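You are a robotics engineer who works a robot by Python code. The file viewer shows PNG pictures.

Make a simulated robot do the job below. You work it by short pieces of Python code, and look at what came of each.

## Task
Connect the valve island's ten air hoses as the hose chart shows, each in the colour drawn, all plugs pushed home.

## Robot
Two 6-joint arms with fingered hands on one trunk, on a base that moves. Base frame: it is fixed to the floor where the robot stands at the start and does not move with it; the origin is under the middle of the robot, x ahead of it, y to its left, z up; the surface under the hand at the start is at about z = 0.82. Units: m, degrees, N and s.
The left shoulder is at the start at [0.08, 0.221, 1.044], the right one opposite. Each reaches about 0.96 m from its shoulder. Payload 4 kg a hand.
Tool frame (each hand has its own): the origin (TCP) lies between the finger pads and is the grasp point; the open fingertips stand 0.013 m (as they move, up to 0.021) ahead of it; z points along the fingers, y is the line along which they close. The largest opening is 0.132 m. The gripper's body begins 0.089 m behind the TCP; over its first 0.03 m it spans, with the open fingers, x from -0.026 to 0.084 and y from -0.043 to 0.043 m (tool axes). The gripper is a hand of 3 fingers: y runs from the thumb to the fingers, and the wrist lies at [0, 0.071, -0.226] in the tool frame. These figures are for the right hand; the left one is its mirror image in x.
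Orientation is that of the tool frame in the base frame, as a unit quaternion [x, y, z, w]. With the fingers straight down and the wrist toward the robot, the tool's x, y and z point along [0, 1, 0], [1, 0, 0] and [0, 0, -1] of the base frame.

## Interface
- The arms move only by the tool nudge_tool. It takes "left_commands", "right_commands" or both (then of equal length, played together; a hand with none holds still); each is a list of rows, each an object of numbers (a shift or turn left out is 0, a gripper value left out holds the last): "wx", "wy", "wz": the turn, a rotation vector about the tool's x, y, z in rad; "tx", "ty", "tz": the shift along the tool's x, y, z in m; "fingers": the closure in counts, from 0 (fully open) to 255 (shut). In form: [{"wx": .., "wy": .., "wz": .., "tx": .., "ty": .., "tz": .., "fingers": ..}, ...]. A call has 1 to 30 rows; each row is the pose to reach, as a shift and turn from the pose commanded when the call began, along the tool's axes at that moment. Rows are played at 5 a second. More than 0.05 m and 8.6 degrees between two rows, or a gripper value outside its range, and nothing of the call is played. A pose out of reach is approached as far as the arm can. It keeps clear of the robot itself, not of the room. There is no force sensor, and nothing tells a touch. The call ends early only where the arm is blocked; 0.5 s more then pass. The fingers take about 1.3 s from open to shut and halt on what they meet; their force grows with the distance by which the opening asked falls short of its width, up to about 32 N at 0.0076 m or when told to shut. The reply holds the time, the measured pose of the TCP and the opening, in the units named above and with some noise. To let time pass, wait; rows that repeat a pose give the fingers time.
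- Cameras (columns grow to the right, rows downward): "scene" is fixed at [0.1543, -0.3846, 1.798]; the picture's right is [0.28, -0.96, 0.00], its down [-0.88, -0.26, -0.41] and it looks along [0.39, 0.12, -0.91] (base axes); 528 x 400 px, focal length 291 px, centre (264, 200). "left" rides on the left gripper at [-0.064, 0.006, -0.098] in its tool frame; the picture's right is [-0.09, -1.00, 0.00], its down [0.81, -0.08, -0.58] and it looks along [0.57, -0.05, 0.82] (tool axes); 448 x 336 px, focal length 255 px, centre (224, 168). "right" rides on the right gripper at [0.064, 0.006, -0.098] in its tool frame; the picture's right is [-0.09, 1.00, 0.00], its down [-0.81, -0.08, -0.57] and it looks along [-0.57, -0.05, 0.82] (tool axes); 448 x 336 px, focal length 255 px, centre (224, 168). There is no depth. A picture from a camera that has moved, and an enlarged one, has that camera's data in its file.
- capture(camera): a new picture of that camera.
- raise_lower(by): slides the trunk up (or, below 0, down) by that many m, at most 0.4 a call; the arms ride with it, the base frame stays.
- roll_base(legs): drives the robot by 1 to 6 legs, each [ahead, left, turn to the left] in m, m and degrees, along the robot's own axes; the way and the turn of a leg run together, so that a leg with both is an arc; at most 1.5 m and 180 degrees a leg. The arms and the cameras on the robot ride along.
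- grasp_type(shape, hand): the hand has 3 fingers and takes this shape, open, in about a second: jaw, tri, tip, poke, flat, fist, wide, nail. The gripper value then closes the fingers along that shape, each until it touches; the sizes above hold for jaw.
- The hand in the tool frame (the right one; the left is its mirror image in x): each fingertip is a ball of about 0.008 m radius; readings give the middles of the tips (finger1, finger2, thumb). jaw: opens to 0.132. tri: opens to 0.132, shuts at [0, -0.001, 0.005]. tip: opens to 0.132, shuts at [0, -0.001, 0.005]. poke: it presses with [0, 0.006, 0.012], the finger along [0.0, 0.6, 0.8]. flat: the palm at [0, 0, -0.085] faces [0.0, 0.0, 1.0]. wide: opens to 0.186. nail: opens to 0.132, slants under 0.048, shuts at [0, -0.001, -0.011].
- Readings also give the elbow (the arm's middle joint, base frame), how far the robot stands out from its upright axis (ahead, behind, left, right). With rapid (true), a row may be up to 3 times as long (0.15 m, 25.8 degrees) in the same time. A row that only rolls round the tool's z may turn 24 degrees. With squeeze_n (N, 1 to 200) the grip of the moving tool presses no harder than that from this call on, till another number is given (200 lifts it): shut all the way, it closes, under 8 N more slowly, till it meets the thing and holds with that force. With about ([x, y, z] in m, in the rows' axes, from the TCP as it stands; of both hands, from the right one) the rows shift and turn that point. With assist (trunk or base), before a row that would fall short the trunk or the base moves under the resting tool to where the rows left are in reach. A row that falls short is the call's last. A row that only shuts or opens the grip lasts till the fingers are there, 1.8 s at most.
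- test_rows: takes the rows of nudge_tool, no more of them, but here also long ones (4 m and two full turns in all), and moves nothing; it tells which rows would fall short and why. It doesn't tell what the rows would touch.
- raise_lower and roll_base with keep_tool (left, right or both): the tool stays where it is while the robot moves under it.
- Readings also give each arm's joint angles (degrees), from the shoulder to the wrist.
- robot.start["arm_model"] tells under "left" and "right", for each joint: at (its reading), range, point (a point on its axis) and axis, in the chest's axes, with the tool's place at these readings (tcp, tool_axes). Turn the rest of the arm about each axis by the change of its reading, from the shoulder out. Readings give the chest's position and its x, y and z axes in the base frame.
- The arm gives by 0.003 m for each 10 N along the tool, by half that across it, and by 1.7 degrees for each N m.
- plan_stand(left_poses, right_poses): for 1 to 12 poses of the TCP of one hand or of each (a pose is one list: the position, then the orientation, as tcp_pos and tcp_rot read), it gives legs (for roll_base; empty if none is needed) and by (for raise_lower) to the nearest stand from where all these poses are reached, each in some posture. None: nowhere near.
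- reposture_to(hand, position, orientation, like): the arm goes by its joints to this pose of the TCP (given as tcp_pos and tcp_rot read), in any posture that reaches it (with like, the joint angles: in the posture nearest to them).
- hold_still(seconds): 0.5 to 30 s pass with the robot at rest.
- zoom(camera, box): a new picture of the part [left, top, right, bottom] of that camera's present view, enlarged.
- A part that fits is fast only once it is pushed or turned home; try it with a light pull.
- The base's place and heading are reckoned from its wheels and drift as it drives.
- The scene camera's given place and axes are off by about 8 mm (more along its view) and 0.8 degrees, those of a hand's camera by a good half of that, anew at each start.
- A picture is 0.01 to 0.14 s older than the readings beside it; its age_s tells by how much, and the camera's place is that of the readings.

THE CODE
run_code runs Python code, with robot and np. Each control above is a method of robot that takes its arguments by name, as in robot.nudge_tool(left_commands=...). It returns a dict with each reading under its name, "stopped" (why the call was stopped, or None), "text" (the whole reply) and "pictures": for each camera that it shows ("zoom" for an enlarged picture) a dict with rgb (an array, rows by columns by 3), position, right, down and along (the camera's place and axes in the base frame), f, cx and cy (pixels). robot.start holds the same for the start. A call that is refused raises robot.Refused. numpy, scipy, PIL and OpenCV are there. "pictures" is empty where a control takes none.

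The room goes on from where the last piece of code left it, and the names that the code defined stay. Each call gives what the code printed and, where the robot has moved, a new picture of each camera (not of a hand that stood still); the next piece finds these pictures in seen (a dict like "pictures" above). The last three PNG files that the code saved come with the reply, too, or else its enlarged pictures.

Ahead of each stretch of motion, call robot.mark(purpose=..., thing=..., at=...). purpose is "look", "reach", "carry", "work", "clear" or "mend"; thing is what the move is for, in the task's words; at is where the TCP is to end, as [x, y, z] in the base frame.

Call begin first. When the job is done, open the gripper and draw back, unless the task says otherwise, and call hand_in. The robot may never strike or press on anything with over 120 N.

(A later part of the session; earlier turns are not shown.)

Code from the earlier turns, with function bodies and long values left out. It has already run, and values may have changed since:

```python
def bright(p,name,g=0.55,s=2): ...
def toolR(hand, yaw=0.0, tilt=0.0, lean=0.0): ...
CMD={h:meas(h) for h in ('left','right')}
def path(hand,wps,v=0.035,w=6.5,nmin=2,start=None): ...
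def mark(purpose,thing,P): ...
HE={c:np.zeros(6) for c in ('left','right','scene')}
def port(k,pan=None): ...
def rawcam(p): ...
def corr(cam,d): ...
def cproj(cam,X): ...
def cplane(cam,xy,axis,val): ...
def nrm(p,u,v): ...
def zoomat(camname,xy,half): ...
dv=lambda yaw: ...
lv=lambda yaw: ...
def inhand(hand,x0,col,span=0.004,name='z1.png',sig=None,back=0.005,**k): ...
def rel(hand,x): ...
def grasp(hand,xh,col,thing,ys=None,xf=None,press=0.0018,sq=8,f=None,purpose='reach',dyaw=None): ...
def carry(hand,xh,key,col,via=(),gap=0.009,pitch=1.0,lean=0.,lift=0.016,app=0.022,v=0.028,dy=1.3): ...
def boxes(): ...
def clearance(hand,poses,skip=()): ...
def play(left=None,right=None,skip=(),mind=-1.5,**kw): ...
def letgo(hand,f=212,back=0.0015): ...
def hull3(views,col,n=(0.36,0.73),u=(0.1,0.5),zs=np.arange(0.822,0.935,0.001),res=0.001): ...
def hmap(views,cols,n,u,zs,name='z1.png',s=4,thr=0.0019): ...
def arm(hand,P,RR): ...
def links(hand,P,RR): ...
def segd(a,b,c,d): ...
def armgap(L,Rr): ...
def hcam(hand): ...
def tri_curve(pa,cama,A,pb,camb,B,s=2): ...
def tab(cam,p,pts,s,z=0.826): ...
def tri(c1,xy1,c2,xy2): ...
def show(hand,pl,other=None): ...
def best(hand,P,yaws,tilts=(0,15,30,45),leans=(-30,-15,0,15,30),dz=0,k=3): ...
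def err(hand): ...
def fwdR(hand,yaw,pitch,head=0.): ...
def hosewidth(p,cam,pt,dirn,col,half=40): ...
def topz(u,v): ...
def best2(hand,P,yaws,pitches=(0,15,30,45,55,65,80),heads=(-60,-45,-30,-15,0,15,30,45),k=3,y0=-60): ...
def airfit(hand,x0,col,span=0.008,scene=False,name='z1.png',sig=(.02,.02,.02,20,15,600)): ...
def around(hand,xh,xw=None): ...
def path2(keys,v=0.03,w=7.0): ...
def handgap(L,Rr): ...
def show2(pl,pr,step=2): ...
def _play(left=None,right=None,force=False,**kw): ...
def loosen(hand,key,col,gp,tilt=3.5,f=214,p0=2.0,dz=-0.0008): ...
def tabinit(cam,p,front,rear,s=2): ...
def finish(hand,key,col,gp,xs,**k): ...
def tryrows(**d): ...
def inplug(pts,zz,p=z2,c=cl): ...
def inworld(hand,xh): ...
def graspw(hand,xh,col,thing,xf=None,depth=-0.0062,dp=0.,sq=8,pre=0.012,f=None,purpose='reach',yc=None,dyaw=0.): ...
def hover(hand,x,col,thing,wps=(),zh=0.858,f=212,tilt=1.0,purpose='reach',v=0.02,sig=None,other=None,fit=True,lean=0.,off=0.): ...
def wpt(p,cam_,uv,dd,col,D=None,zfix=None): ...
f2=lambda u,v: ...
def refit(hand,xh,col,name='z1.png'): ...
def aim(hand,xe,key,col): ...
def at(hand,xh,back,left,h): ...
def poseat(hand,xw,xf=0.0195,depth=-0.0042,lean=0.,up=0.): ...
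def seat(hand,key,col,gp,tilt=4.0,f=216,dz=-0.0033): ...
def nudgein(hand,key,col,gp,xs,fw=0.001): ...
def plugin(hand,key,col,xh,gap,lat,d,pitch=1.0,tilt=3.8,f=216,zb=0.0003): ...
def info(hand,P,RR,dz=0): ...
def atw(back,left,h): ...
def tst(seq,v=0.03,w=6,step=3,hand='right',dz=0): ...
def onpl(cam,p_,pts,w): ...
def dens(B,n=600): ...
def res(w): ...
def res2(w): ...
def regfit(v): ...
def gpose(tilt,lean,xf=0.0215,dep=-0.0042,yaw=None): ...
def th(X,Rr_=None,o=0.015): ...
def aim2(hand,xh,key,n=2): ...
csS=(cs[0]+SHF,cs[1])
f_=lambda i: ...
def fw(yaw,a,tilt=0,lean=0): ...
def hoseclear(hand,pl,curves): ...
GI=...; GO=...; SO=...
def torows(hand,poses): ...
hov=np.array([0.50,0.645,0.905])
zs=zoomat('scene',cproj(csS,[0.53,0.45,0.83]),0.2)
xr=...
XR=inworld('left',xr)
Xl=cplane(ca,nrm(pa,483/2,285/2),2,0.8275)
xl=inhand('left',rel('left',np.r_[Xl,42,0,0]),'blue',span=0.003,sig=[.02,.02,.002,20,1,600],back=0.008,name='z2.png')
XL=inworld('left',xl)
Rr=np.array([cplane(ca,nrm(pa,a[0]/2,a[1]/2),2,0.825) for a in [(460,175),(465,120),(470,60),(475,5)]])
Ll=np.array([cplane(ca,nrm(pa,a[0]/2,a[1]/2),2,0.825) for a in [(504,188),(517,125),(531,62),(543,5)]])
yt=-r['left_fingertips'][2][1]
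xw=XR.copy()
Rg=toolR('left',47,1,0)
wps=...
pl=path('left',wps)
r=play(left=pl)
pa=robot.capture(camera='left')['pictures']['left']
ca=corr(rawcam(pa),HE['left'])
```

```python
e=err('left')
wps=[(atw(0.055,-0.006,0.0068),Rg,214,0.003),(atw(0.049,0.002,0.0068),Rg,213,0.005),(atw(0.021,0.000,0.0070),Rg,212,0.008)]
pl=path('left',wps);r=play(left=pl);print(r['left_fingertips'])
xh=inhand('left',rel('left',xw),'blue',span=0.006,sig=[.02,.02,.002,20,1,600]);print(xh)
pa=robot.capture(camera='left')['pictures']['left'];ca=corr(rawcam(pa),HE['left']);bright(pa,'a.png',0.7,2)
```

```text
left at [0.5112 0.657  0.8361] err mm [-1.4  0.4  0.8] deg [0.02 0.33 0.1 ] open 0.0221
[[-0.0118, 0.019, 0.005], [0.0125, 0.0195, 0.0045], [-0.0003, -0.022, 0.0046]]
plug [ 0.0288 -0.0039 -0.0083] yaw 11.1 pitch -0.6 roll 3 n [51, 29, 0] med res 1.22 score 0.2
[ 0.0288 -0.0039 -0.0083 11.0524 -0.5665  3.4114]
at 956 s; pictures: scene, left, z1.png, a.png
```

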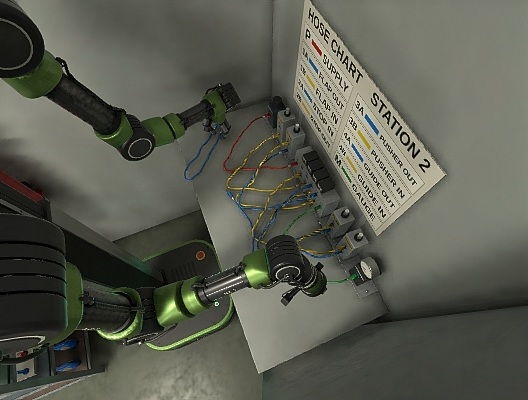

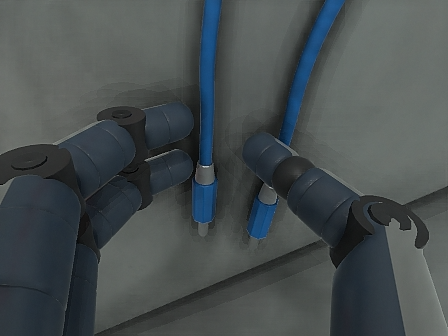

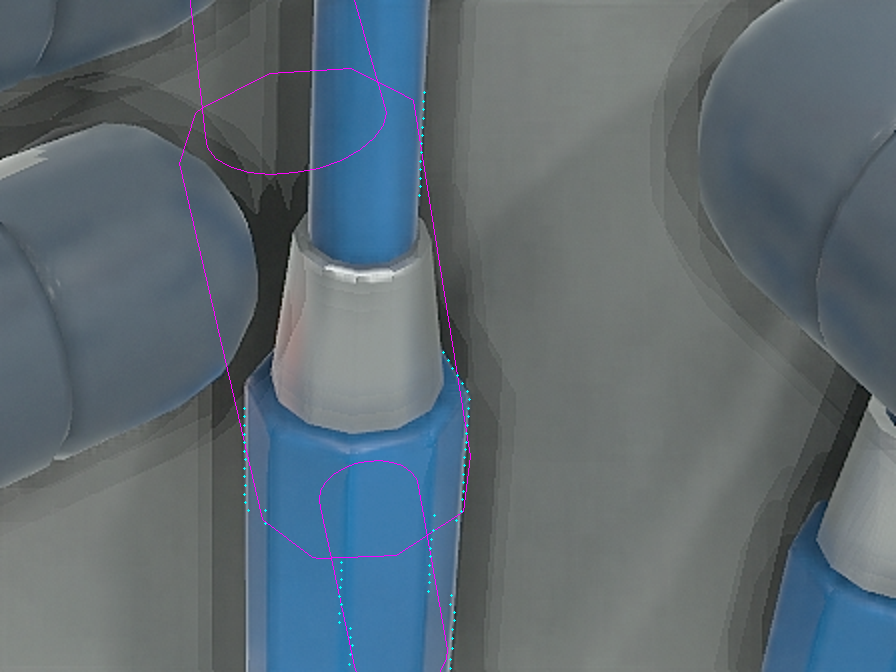

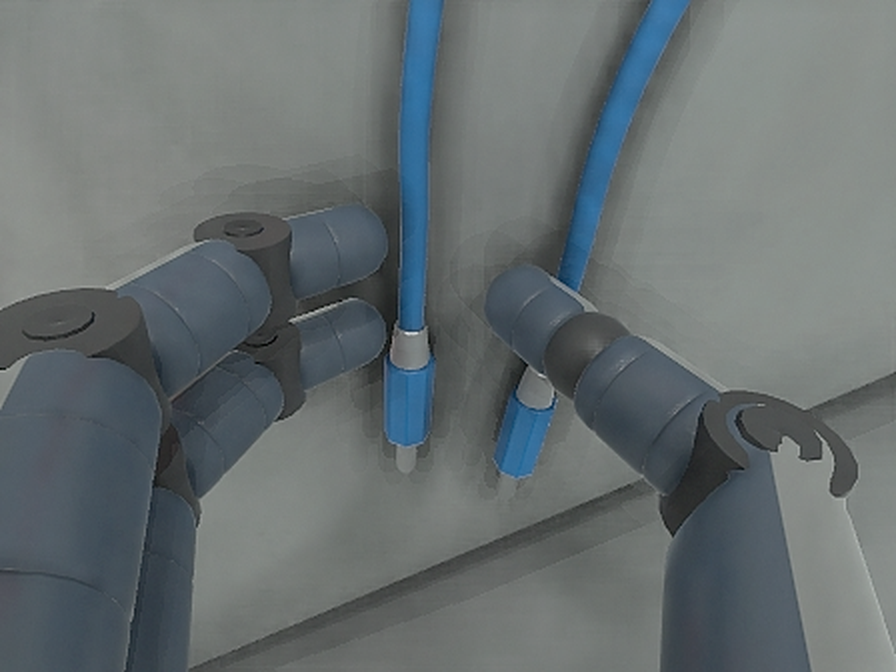

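```python
xh=inhand('left',[0.044,-0.005,-0.008,2,-1,-17],'blue',span=0.005,sig=[.02,.02,.002,20,1,600],back=0.01);print(xh,inworld('left',xh))
xl=inhand('left',[0.056,0.026,-0.008,-8,-1,-14],'blue',span=0.006,sig=[.02,.02,.002,20,1,600],back=0.01,name='z2.png');print(xl,inworld('left',xl))
zs=zoomat('scene',cproj(csS,[0.53,0.45,0.83]),0.2);bright(zs,'b.png',0.7,2)
```

```text
plug [ 0.0459 -0.0043 -0.0076] yaw 0.9 pitch -0.4 roll -22 n [122, 33, 28] med res 0.18 score 0.86
[  0.0459  -0.0043  -0.0076   0.8925  -0.3965 -22.1901] [  0.5456   0.6878   0.8291  47.994    0.4016 -22.1901]
plug [ 0.0557  0.0274 -0.0075] yaw -2.7 pitch -0.6 roll -22 n [124, 34, 32] med res 0.27 score 0.94
[  0.0557   0.0274  -0.0075  -2.6975  -0.6162 -22.2938] [  0.5291   0.7166   0.8295  44.4051   0.165  -22.2938]
at 956 s; pictures: z1.png, z2.png, b.png
```

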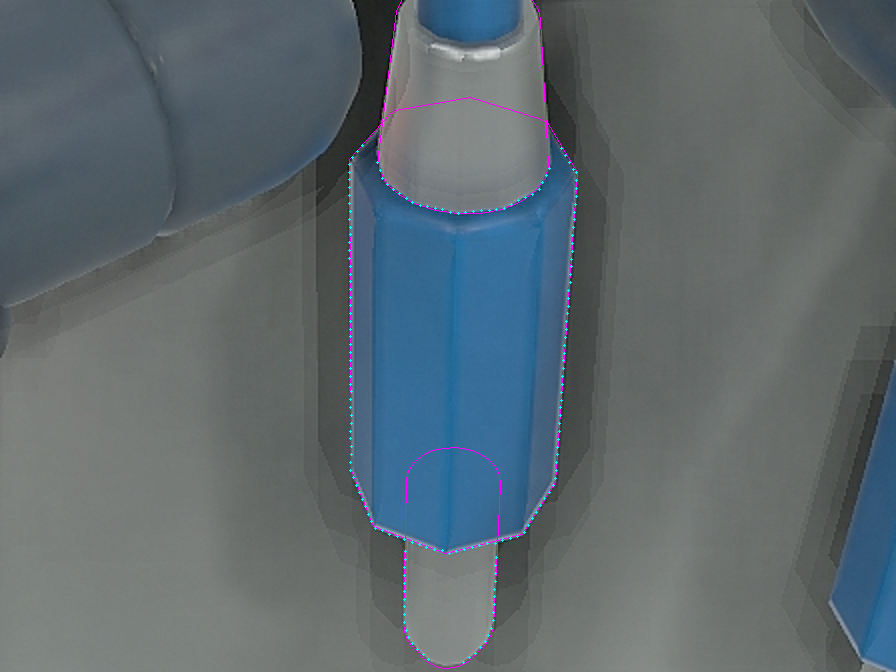

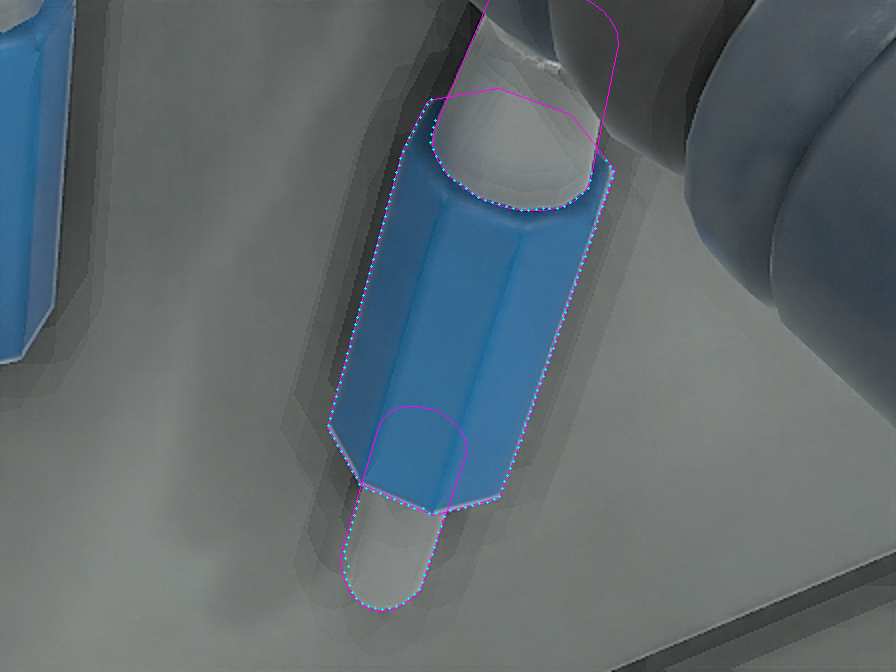

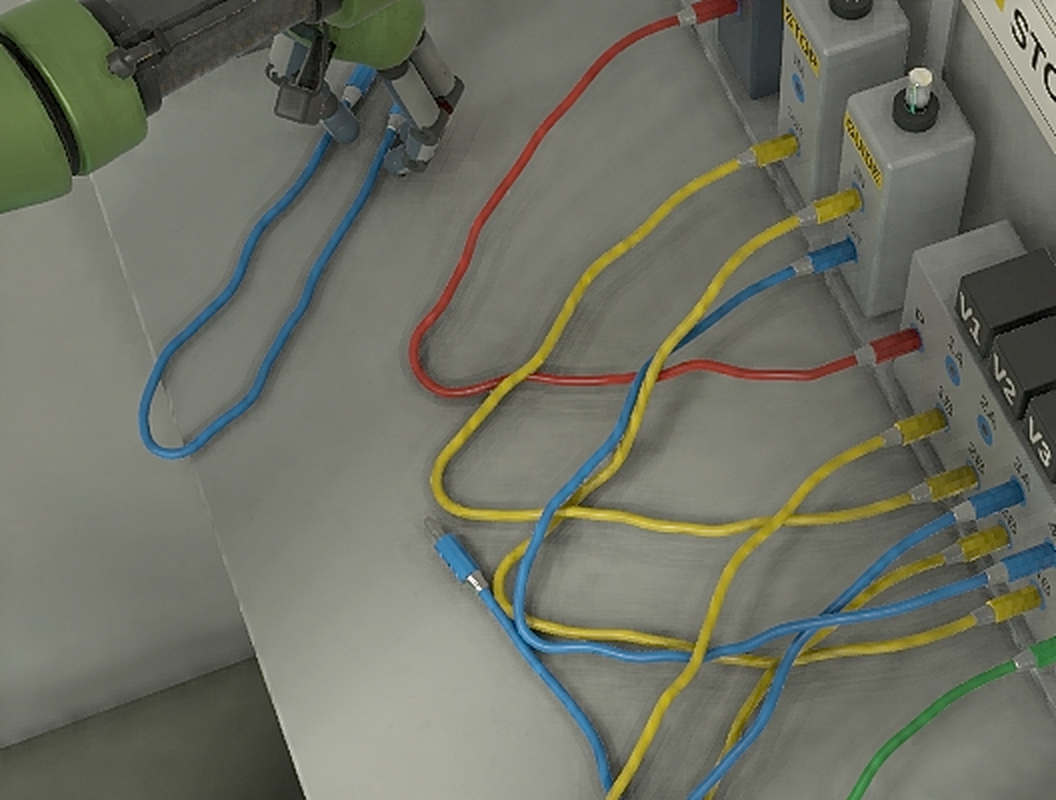

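```python
xw=inworld('left',xh);e=err('left');Rg=toolR('left',48,1,0)
wps=[(atw(0.045,0.0,0.0095),Rg,213,0.004),(atw(0.030,-0.001,0.0105),Rg,213,0.008),(atw(0.021,-0.001,0.0085),Rg,213,0.005)]
pl=path('left',wps);r=play(left=pl);print(r['left_fingertips'])
xh=inhand('left',rel('left',xw),'blue',span=0.006,sig=[.02,.02,.002,20,1,600]);print(xh)
```

```text
left at [0.5327 0.6728 0.8361] err mm [-1.1  1.7 -0.8] deg [-0.29  0.14 -0.09] open 0.0229
[[-0.0118, 0.019, 0.005], [0.0125, 0.0195, 0.0045], [-0.0002, -0.0201, 0.0035]]
plug [ 0.0205  0.0006 -0.0087] yaw -0.1 pitch -0.2 roll 22 n [125, 42, 24] med res 0.21 score 0.77
[ 0.0205  0.0006 -0.0087 -0.0703 -0.2068 21.6877]
at 958 s; pictures: scene, left, z1.png
```

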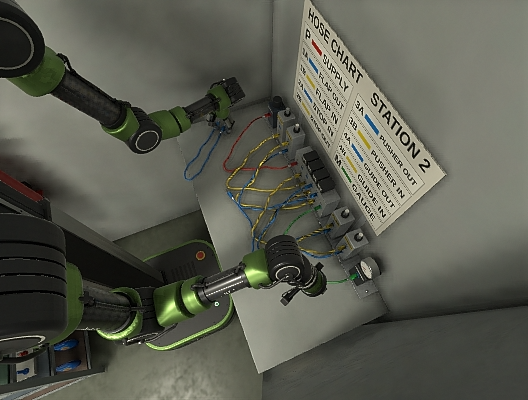

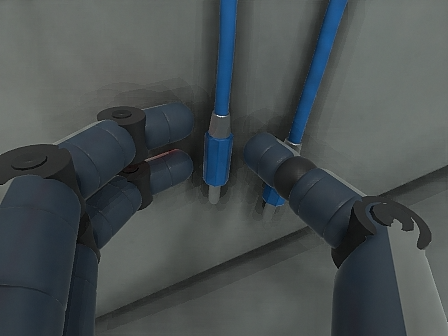

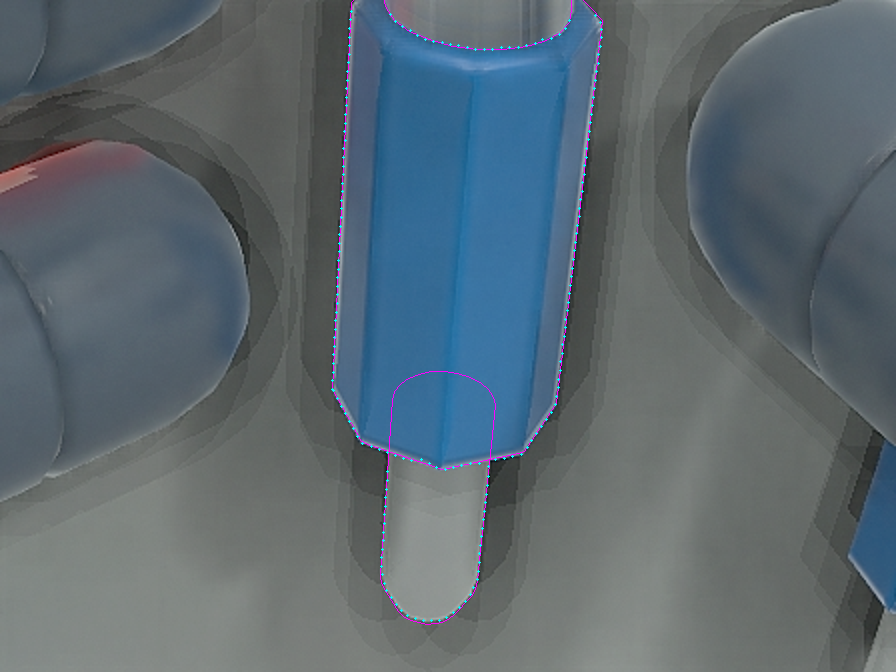

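```python
xh=grasp('left',xh,'blue','blue hose plug for 2A',ys=[(0.0,0.0007)],xf=0.021,press=0.0014)
print(xh)
```

```text
left at [0.5341 0.6708 0.835 ] err mm [0.6 0.1 1.4] deg [-0.13  0.15 -0.02] open 0.0081
[[-0.0123, 0.0098, 0.0051], [0.0118, 0.0124, 0.0046], [-0.0002, -0.0147, 0.0049]]
plug [ 0.0208  0.0014 -0.0065] yaw 0.8 pitch -0.7 roll -22 n [104, 42, 22] med res 0.38 score 0.78
[  0.0208   0.0014  -0.0065   0.8302  -0.7191 -21.8653]
at 959 s; pictures: scene, left, z1.png
```

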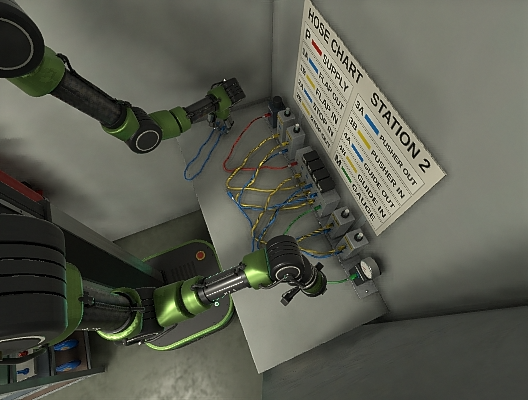

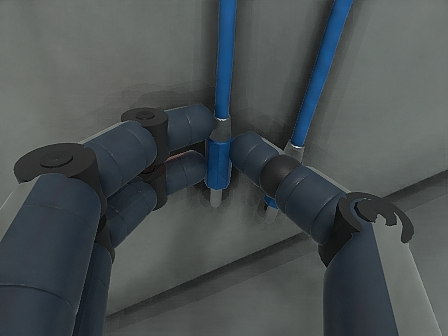

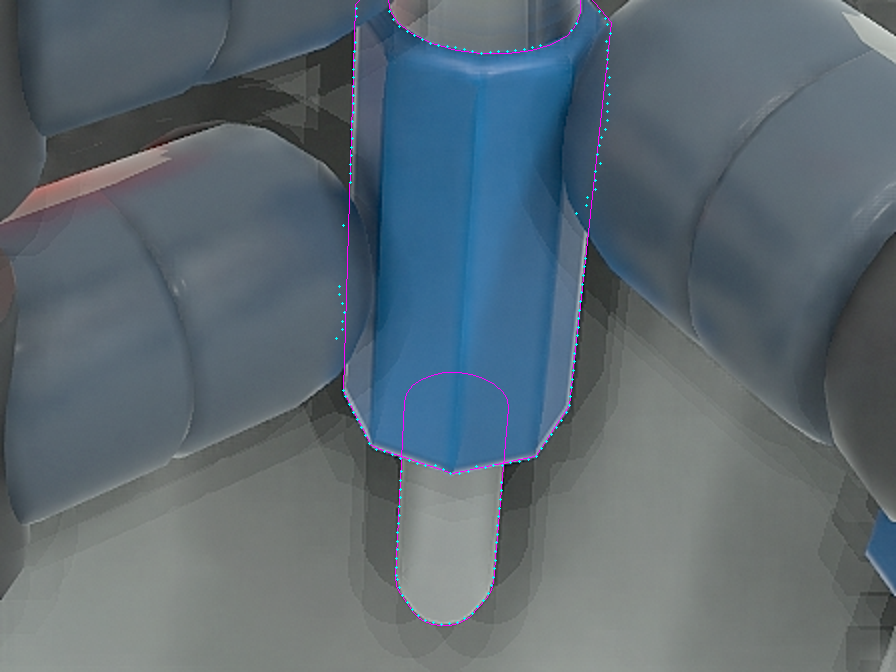

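```python
P0,R0=CMD['left']
wps=[(P0+[0.002,0,0.018],toolR('left',47,6,0),255,0.008),(np.array([0.562,0.640,0.884]),toolR('left',37,14,0),255,0.016),(np.array([0.600,0.560,0.905]),toolR('left',17,17,0),255,0.018)]
pl=path('left',wps,w=5);print([info('left',p[0],p[1])[0] for p in pl],clearance('left',pl))
mark('carry','blue hose plug to 2A',port('2A')+[-0.045,0,0.007]);r=play(left=pl);print(r['left_fingertips'])
xh=refit('left',xh,'blue');print(xh)
zs=zoomat('scene',cproj(csS,[0.53,0.47,0.83]),0.2);bright(zs,'b.png',0.7,2)
```

```text
[14, 14, 14, 15, 15, 16, 17, 18, 19, 20, 21, 22, 23] {}
left at [0.6001 0.5609 0.9043] err mm [ 0.1  0.9 -0.7] deg [-0.19 -0.08 -0.01] open 0.0075
[[-0.0121, 0.0111, 0.0054], [0.0111, 0.012, 0.0052], [-0.0002, -0.012, 0.0039]]
plug [ 0.0212  0.0011 -0.0074] yaw 1.7 pitch -0.5 roll -14 n [78, 42, 24] med res 0.38 score None
[  0.0212   0.0011  -0.0074   1.6656  -0.4707 -14.0492]
at 962 s; pictures: scene, left, z1.png, b.png
```

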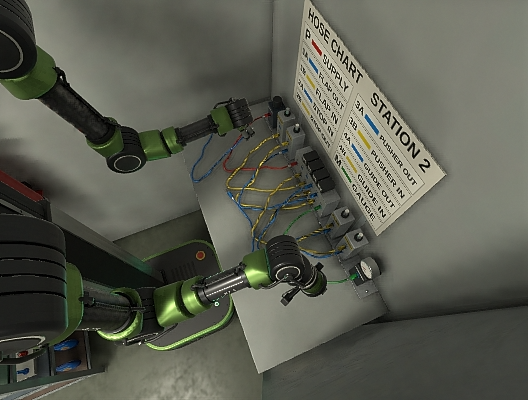

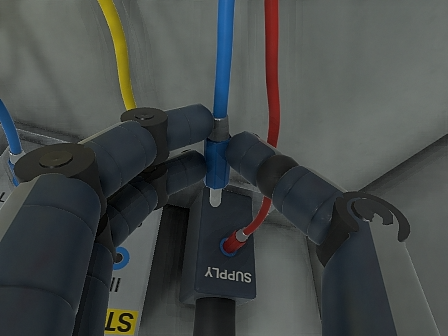

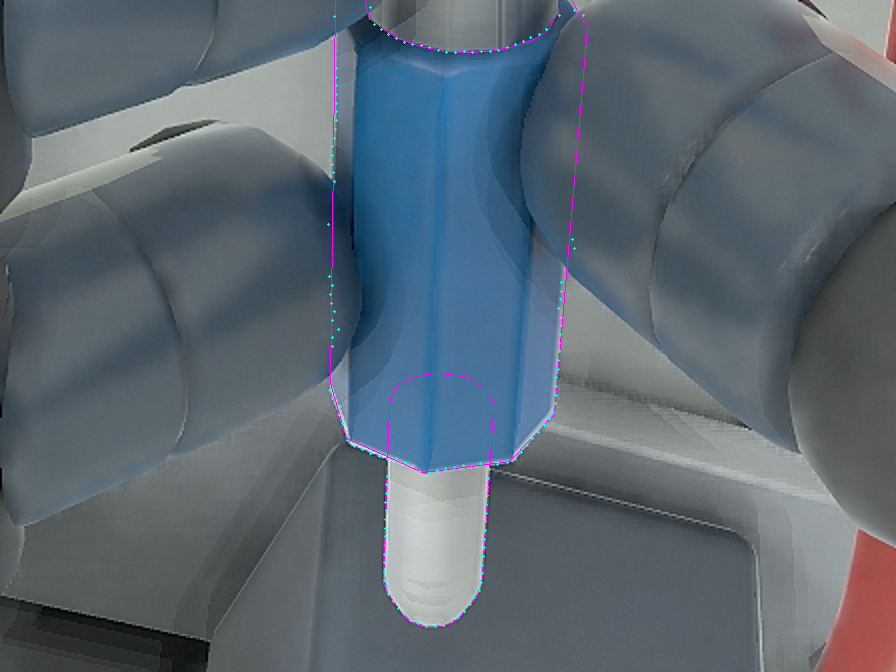

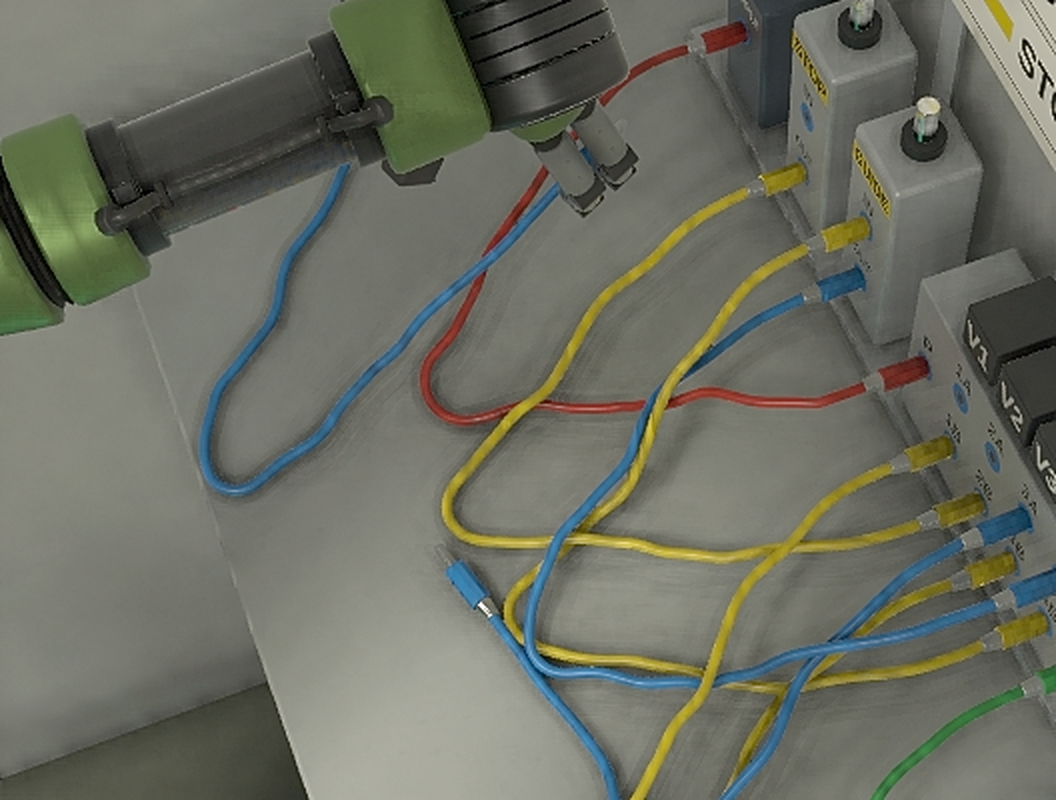

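```python
via=[((0.622,0.470,0.918),toolR('left',-2,18,0)),((0.634,0.385,0.924),toolR('left',-15,16,0)),((0.652,0.315,0.923),toolR('left',-11,9,0))]
xh,gap,lat,d=carry('left',xh,'2A','blue',via=via,lift=0,dy=0,v=0.017,app=0.012,pitch=2.5,gap=0.009)
print(xh,gap,lat,d)
```

```text
left near: {'plug 3A': 4.0}
left at [0.6779 0.2944 0.9204] err mm [-0.7  0.3 -0.3] deg [ 0.03 -0.05 -0.21] open 0.0
[[-0.012, 0.0032, 0.0044], [0.0115, 0.0034, 0.004], [0.0006, -0.0035, 0.003]]
plug [ 0.0197 -0.0001 -0.0066] yaw 1.7 pitch 2.5 roll -4 n [1, 14, 0] med res 0.64 score None
left {'GUIDE OUT': [1.13, 1.49, 8.514, 80], '2A': [1.12, 1.43, 8.54, 120]}
2A tip gap 12.1 mm, off u -1.22 z 1.47, yaw -0.1 pitch 5.4; body gap 27.8 | hand-cmd [-1.5  0.  -0.7]
[ 0.0197 -0.0001 -0.0066  1.7226  2.4681 -3.7518] 0.01213500958646019 [-0.     -0.0012  0.0015] [ 0.9954 -0.0165  0.0944]
at 967 s; pictures: scene, left, z1.png
```

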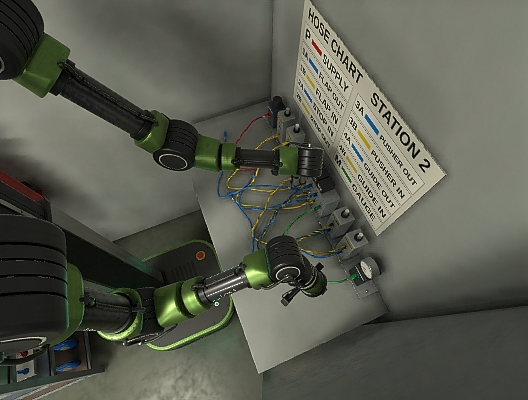

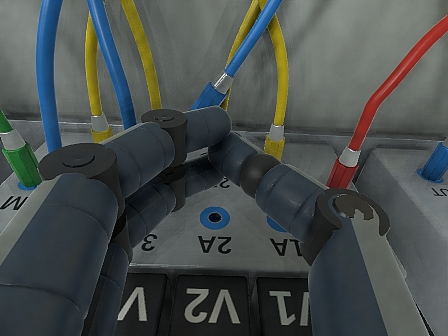

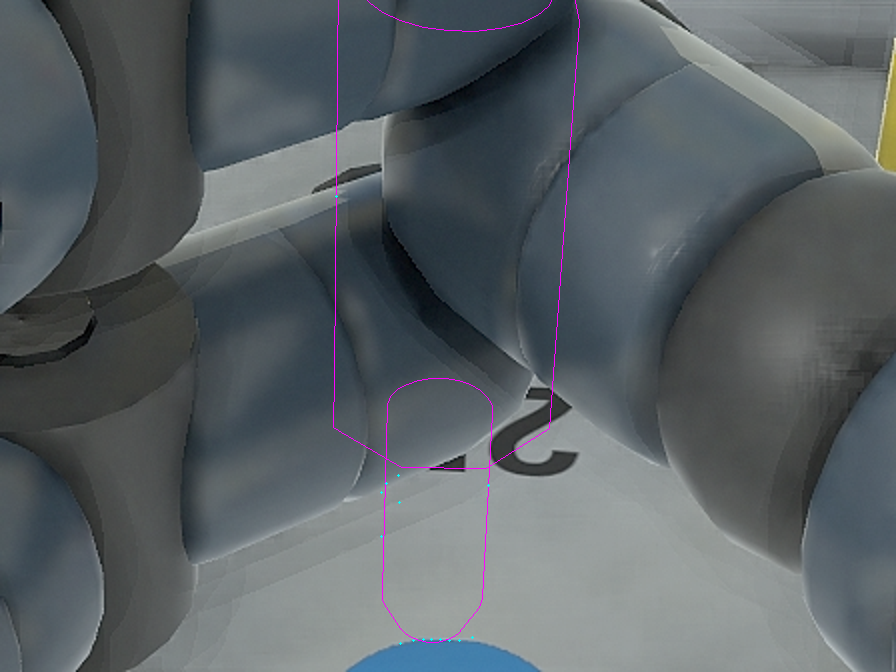

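```python
pa=robot.capture(camera='left')['pictures']['left'];ca=corr(rawcam(pa),HE['left']);bright(pa,'a.png',0.7,2)
zs=zoomat('scene',cproj(csS,[0.53,0.45,0.83]),0.22);bright(zs,'b.png',0.7,2)
z2=zoomat('scene',cproj(csS,[0.63,0.31,0.86]),0.08);bright(z2,'c.png',0.7,2)
```

```text
at 967 s; pictures: a.png, b.png, c.png
```

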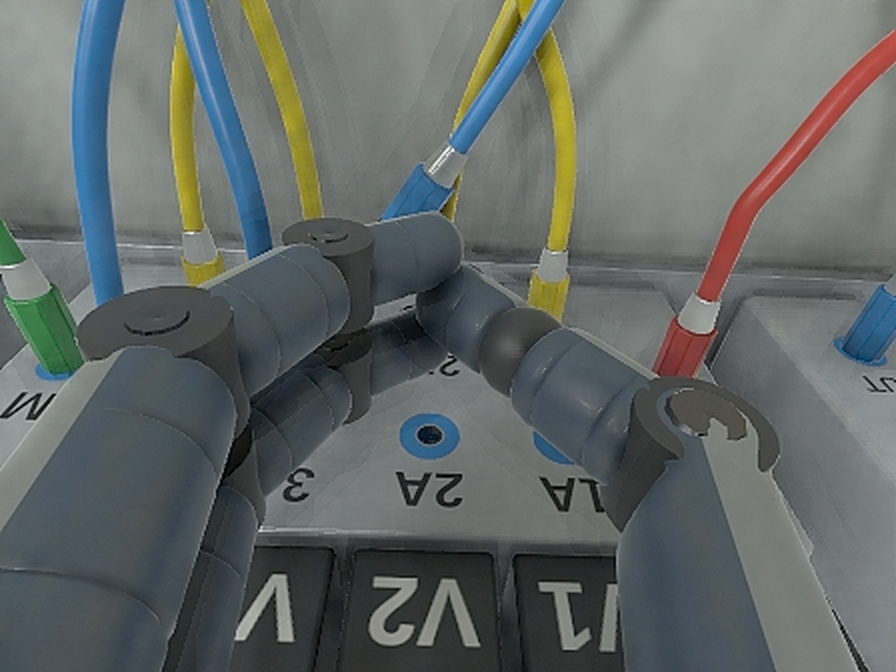

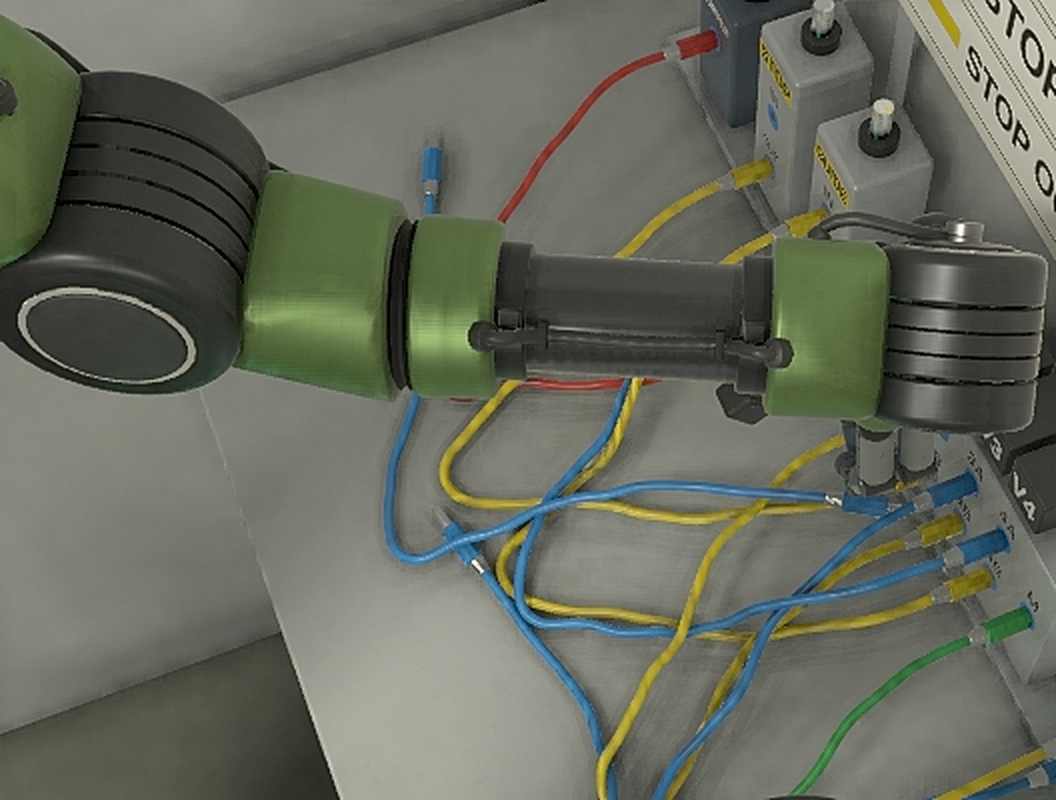

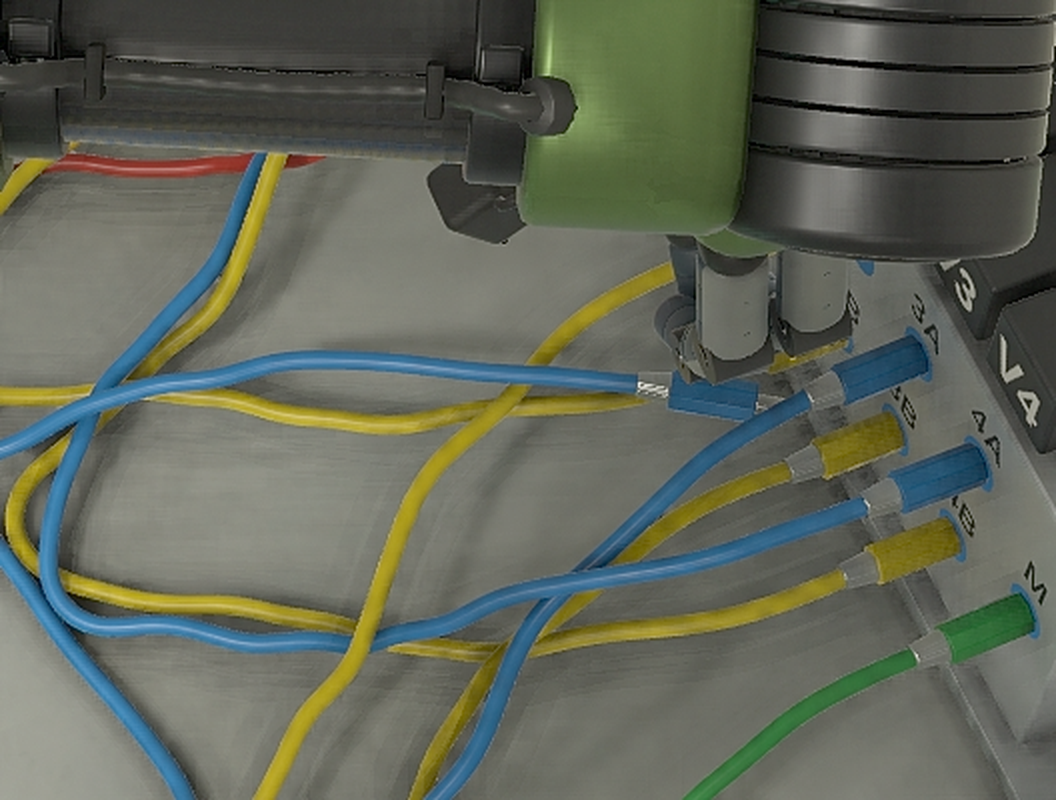

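```python
Fe,e1=tri(ca,nrm(pa,455/2,147/2),csS,nrm(z2,640/2,384/2));Tb,e2=tri(ca,nrm(pa,432/2,180/2),csS,nrm(z2,672/2,392/2));print(Fe,e1,Tb,e2)
print('B2');B2c=tri_curve(pa,ca,[(548,5),(520,48),(490,95),(462,138)],z2,csS,[(640,384),(540,374),(450,366),(370,360),(290,362),(210,380),(120,396)])
print('1B');Y1=tri_curve(pa,ca,[(555,245),(566,170),(562,100),(545,50)],z2,csS,[(720,250),(670,272),(600,303),(550,345),(520,390),(470,430),(425,480),(395,550),(372,620)])
print('2B');Y2=tri_curve(pa,ca,[(450,210),(460,120),(485,70),(510,10)],z2,csS,[(780,365),(700,388),(640,400),(560,405),(480,412),(400,426),(320,420),(240,403)])
print('3A');A3=tri_curve(pa,ca,[(258,245),(245,180),(220,100),(195,10)],z2,csS,[(808,400),(760,425),(700,465),(640,520),(590,565),(545,610),(510,660)])
print('3B');B3=tri_curve(pa,ca,[(312,210),(298,130),(275,60),(255,5)],z2,csS,[(790,472),(730,490),(670,525),(620,565),(560,615),(510,650)])
```

```text
[0.6601 0.2995 0.8667] 0.00027379168069472764 [0.6685 0.2931 0.8677] 0.0016058291479761067
B2
(548, 5) [0.6258 0.3207 0.8639] 0.0
(520, 48) [0.635  0.3149 0.8651] 0.2
(490, 95) [0.6464 0.3082 0.8655] 0.0
(462, 138) [0.6576 0.3013 0.8662] 0.0
1B
(555, 245) [0.6922 0.334  0.8612] 0.0
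(566, 170) [0.668  0.3336 0.859 ] 0.0
(562, 100) [0.6492 0.3298 0.8549] 0.1
(545, 50) [0.6369 0.3231 0.8542] 0.0
2B
(450, 210) [0.6873 0.2991 0.8476] 0.1
(460, 120) [0.6554 0.3008 0.8569] 0.2
(485, 70) [0.6427 0.3072 0.8533] 0.1
(510, 10) [0.6283 0.3127 0.8516] 0.1
3A
(258, 245) [0.6706 0.2547 0.9079] 0.1
(245, 180) [0.6571 0.2531 0.9035] 0.1
(220, 100) [0.6423 0.2494 0.8983] 0.1
(195, 10) [0.6271 0.2455 0.8915] 0.0
3B
(312, 210) [0.6812 0.2565 0.8651] 0.1
(298, 130) [0.6577 0.2555 0.8648] 0.0
(275, 60) [0.6405 0.2517 0.8637] 0.1
(255, 5) [0.6287 0.2484 0.8624] 0.0
at 967 s; pictures: none, as the robot has not moved
```

```python
x=np.array([0.6906,0.2804,0.867,-32,0,0])
hov=np.array([0.650,0.307,0.900]);Rh=toolR('left',-31,1,-4)
pl=path('left',[(np.array([0.662,0.303,0.915]),toolR('left',-15,2,-2),232,0.01),(hov,Rh,218,0.01)],w=6)
A3f=np.vstack([[0.69,0.256,0.914],A3]);B3f=np.vstack([[0.69,0.256,0.866],B3])
print([info('left',p[0],p[1])[0] for p in pl],hoseclear('left',pl,[A3f,B3f,Y1,GI]))
mark('mend','blue hose plug for 2A',hov);r=play(left=pl)
xh=airfit('left',rel('left',x),'blue',span=0.006,sig=(.004,.004,.002,10,4,600));xw=inworld('left',xh);print(xh,xw)
pa=robot.capture(camera='left')['pictures']['left'];ca=corr(rawcam(pa),HE['left']);bright(pa,'a.png',0.7,2)
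```

```text
[15, 17, 19, 22, 25, 28, 29] [(np.float64(11.0), 0), (np.float64(33.1), 6), (np.float64(26.7), 6), (np.float64(93.7), 6)]
left near: {'plug 3A': 5.0}
left at [0.6493 0.3067 0.8986] err mm [-0.7 -0.3 -1.4] deg [ 0.01 -0.04 -0.08] open 0.0187
plug [ 0.0486  0.     -0.0309] yaw -1.9 pitch -3.1 roll -19 n [123, 38, 28] med res 0.25 score None
[  0.0486   0.      -0.0309  -1.9164  -3.1018 -18.9715] [  0.6903   0.2796   0.8687 -33.1378  -1.9394 -18.9715]
at 969 s; pictures: scene, left, z1.png, a.png
```

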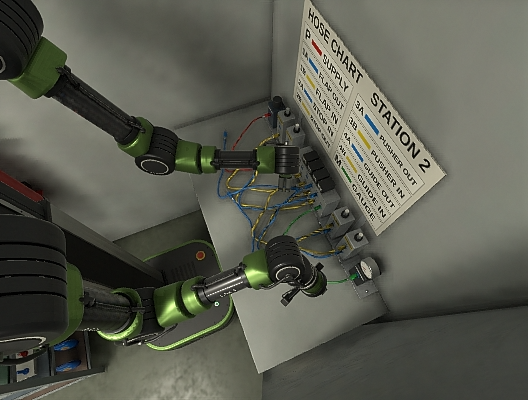

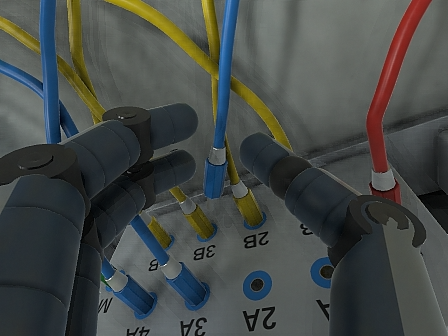

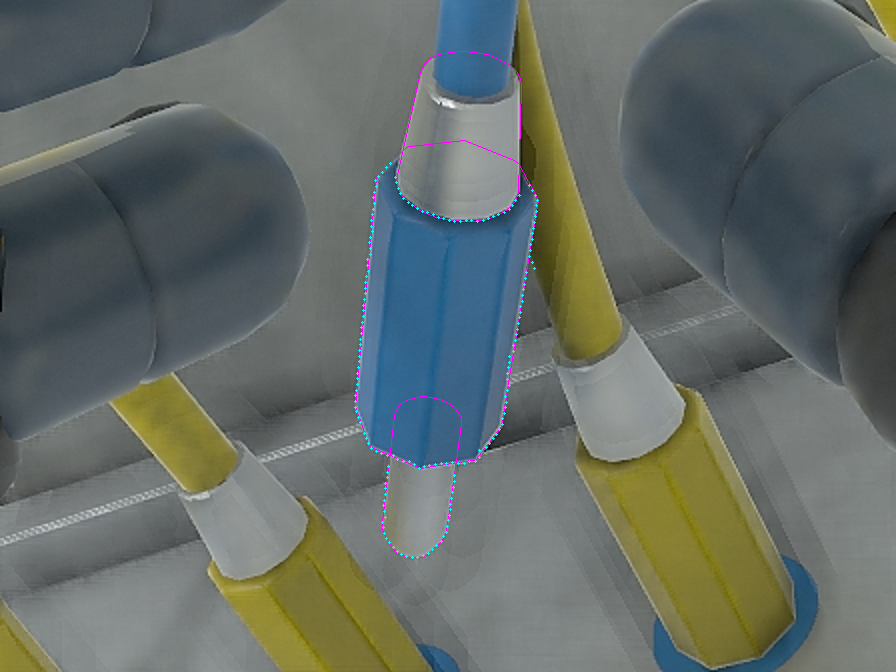

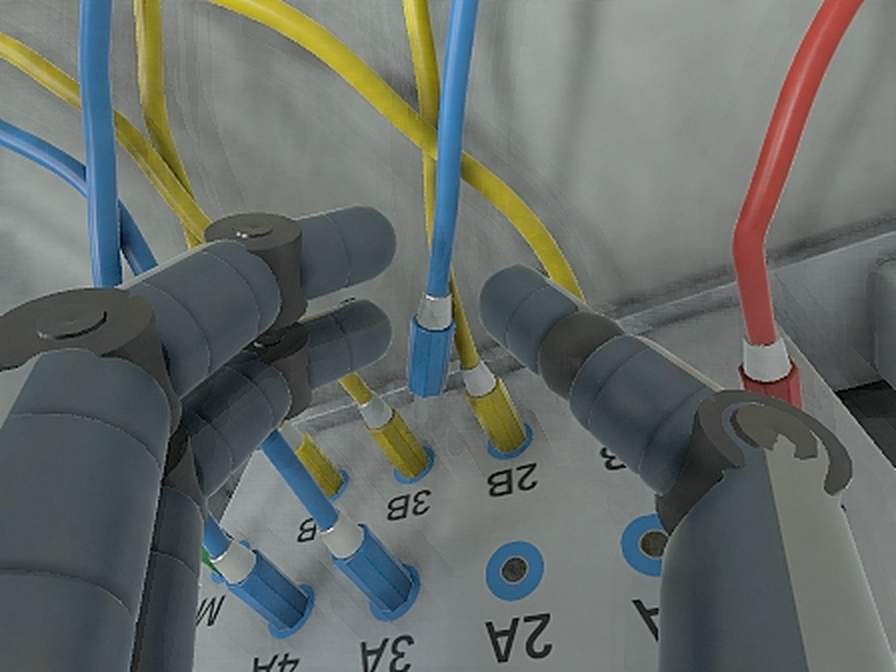

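```python
xq=xh.copy();xq[2]-=0.0005
g,Rg=around('left',xq,[0.0218,0.0010,-0.0042,1.0,-2.0,0])
Hh=Rg@toolR('left').T;ax=Hh[:,0]
pl=path('left',[(g-ax*0.020+[0,0,0.008],Rg,218,0.008),(g-ax*0.008+[0,0,0.002],Rg,218,0.006),(g,Rg,218,0.005)])
Y2f=np.vstack([[0.69,0.294,0.866],[0.675,0.296,0.862],Y2[1:]])
print(g,[info('left',p[0],p[1])[0] for p in pl],hoseclear('left',pl,[A3f,B3f,Y1,Y2f]),clearance('left',pl))
mark('mend','blue hose plug for 2A',g);r=play(left=pl,mind=-4)
xh=airfit('left',[0.0218,0.001,-0.0042,1,-2,-19],'blue',span=0.004,sig=(.004,.004,.002,10,4,600));print(xh)
```

```text
[0.6725 0.2915 0.8738] [30, 31, 33, 34, 34, 35, 36, 36] [(np.float64(-8.3), 7), (np.float64(3.8), 7), (np.float64(12.3), 3), (np.float64(-0.2), 7)] {'island': 15.0, 'plug 2B': -2.6, 'plug 3B': 2.3, 'plug 3A': 5.3, 'plug 1B': 4.0}
left near: {'island': 15.0, 'plug 2B': -2.6, 'plug 3B': 2.3, 'plug 3A': 5.3, 'plug 1B': 4.0}
left at [0.6701 0.2928 0.8728] err mm [-2.4  1.3 -1. ] deg [ 0.2   0.09 -0.39] open 0.0188
plug [ 0.0228  0.0009 -0.0035] yaw 1.3 pitch -0.8 roll -17 n [118, 40, 27] med res 0.39 score None
[  0.0228   0.0009  -0.0035   1.2815  -0.7749 -17.2388]
at 971 s; pictures: scene, left, z1.png
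```

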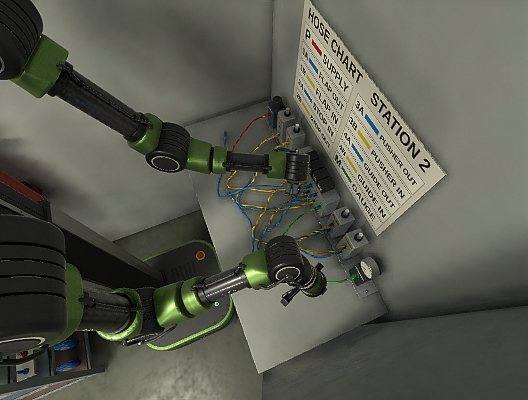

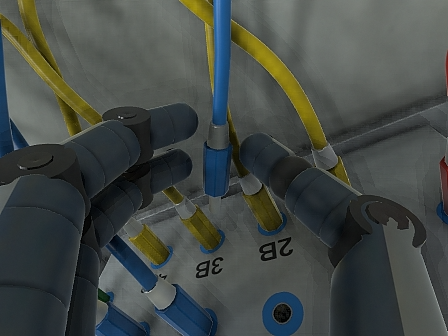

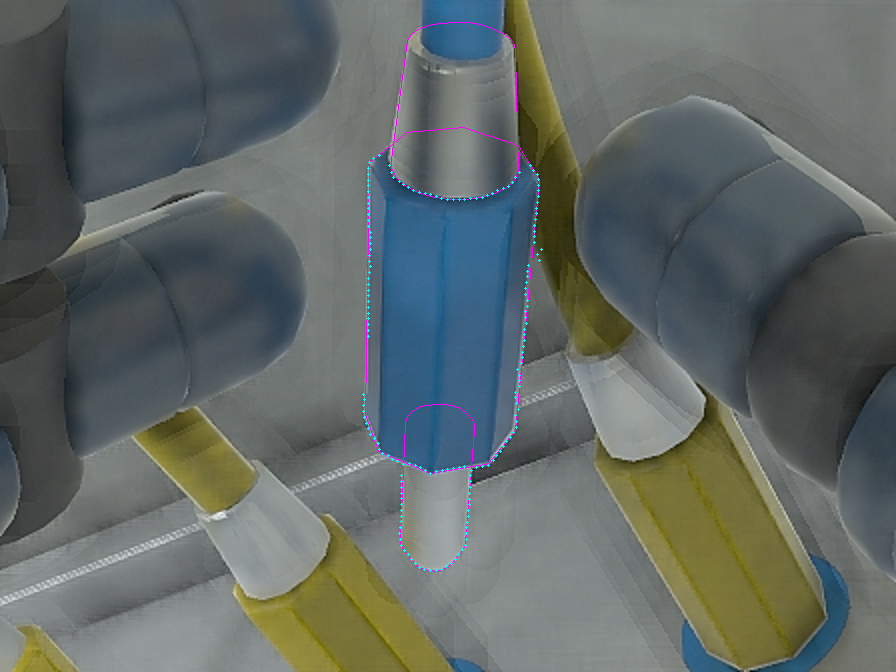

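```python
P0,R0=CMD['left'];g=P0+ax*0.0012+[0,0,0.0008]
r=play(left=[(g,R0,218),(g,R0,255),(g,R0,255)],squeeze_n=12,mind=-5);print(r['left_fingertips'])
xh=inhand('left',[0.022,0.0015,-0.0042,2,-1,-17],'blue',span=0.003,dyaw=6,sig=[.01,.01,.002,10,3,600]);print(xh)
```

```text
left near: {'island': 14.0, 'plug 2B': -5.5, 'plug 3B': 1.3, 'plug 3A': 3.3, 'plug 1B': 7.6}
Traceback (most recent call last):
  File "code461", line 3, in <module>
    r=play(left=[(g,R0,218),(g,R0,255),(g,R0,255)],squeeze_n=12,mind=-5);print(r['left_fingertips'])
  File "code56", line 11, in play
    if c and min(c.values())<mind: raise Exception('too near')
                                   ^^^^^^^^^^^^^^^^^^^^^^^^^^^
Exception: too near
at 971 s; pictures: none, as the robot has not moved
```

```python
r=play(left=[(g,R0,218),(g,R0,255),(g,R0,255)],squeeze_n=12,mind=-7);print(r['left_fingertips'])
xh=inhand('left',[0.022,0.0015,-0.0042,2,-1,-17],'blue',span=0.003,dyaw=6,sig=[.01,.01,.002,10,3,600]);print(xh)
```

```text
left near: {'island': 14.0, 'plug 2B': -5.5, 'plug 3B': 1.3, 'plug 3A': 3.3, 'plug 1B': 7.6}
left at [0.6716 0.2938 0.8738] err mm [-1.9  3.  -0.8] deg [ 0.22 -0.03 -0.39] open 0.0062
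[[-0.0119, 0.0088, 0.0049], [0.0125, 0.015, 0.005], [0.0007, -0.0126, 0.0039]]
plug [ 0.0226 -0.0031 -0.0006] yaw -6.2 pitch 3.8 roll 8 n [123, 33, 22] med res 0.55 score 0.72
[ 0.0226 -0.0031 -0.0006 -6.2462  3.7705  7.6492]
at 973 s; pictures: scene, left, z1.png
```

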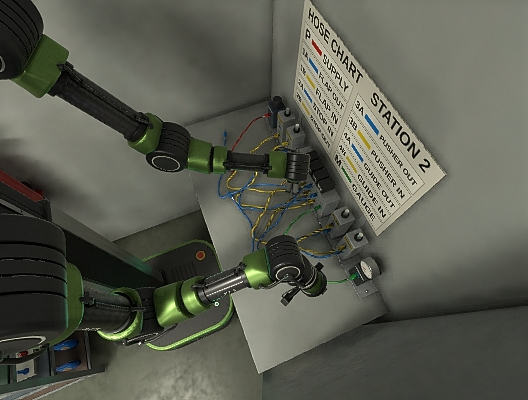

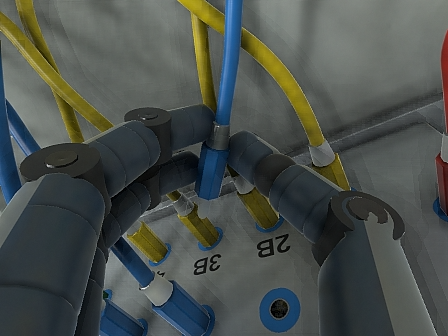

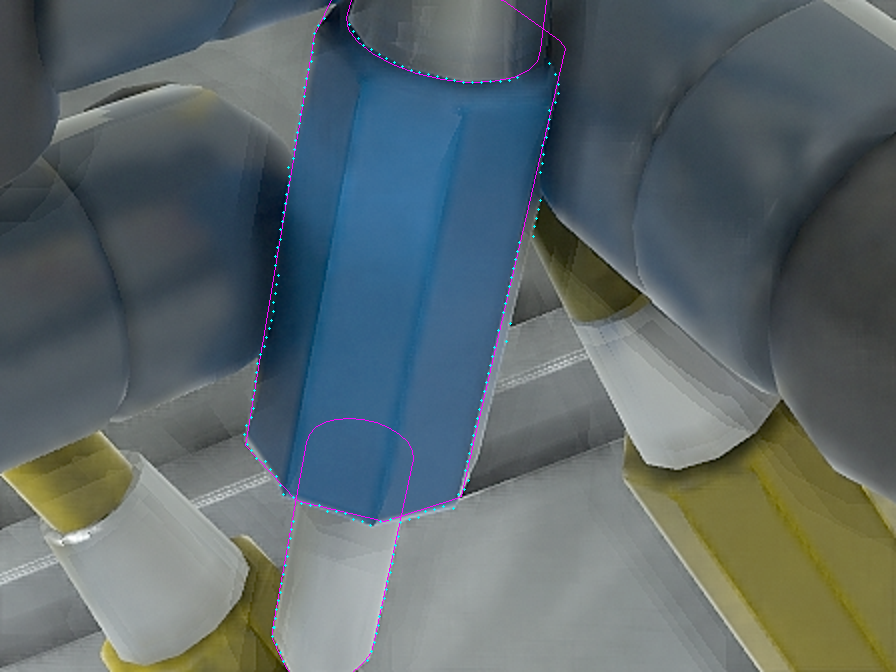

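```python
P0,R0=CMD['left']
g=np.array([0.660,0.299,0.908]);Rg=toolR('left',-12,3,-2)
pl=path('left',[(P0+[-0.005,0.005,0.012],R0,255,0.006),(g,Rg,255,0.01)],w=5)
print(hoseclear('left',pl,[A3f,B3f,Y1,Y2f]))
mark('carry','blue hose plug to 2A',port('2A')+[-0.045,0,0.005]);r=play(left=pl,mind=-7);print(r['left_fingertips'])
xh=inhand('left',[0.0226,-0.001,-0.001,-2,3,8],'blue',span=0.004,dyaw=8,sig=[.01,.01,.003,10,5,600],name=None);xh=refit('left',xh,'blue');print(xh)
```

```text
[(np.float64(-6.6), 0), (np.float64(7.1), 0), (np.float64(19.8), 0), (np.float64(-0.4), 0)]
left near: {'plug 2B': -4.6, 'plug 3B': 3.8, 'plug 3A': 3.6, 'plug 1B': 9.6}
left at [0.6593 0.3009 0.9084] err mm [-0.7  1.9  0.4] deg [-0.1   0.12  0.11] open 0.0066
[[-0.0124, 0.01, 0.0054], [0.0121, 0.0141, 0.005], [-0.0001, -0.0112, 0.0038]]
plug [ 0.0222 -0.0035  0.0006] yaw -6.5 pitch 4.8 roll 19 n [116, 45, 18] med res 0.32 score 0.84
plug [ 0.0222 -0.0035  0.0007] yaw -6.5 pitch 4.8 roll 19 n [110, 45, 16] med res 0.31 score None
[ 0.0222 -0.0035  0.0007 -6.5373  4.7942 19.1421]
at 975 s; pictures: scene, left, z1.png
```

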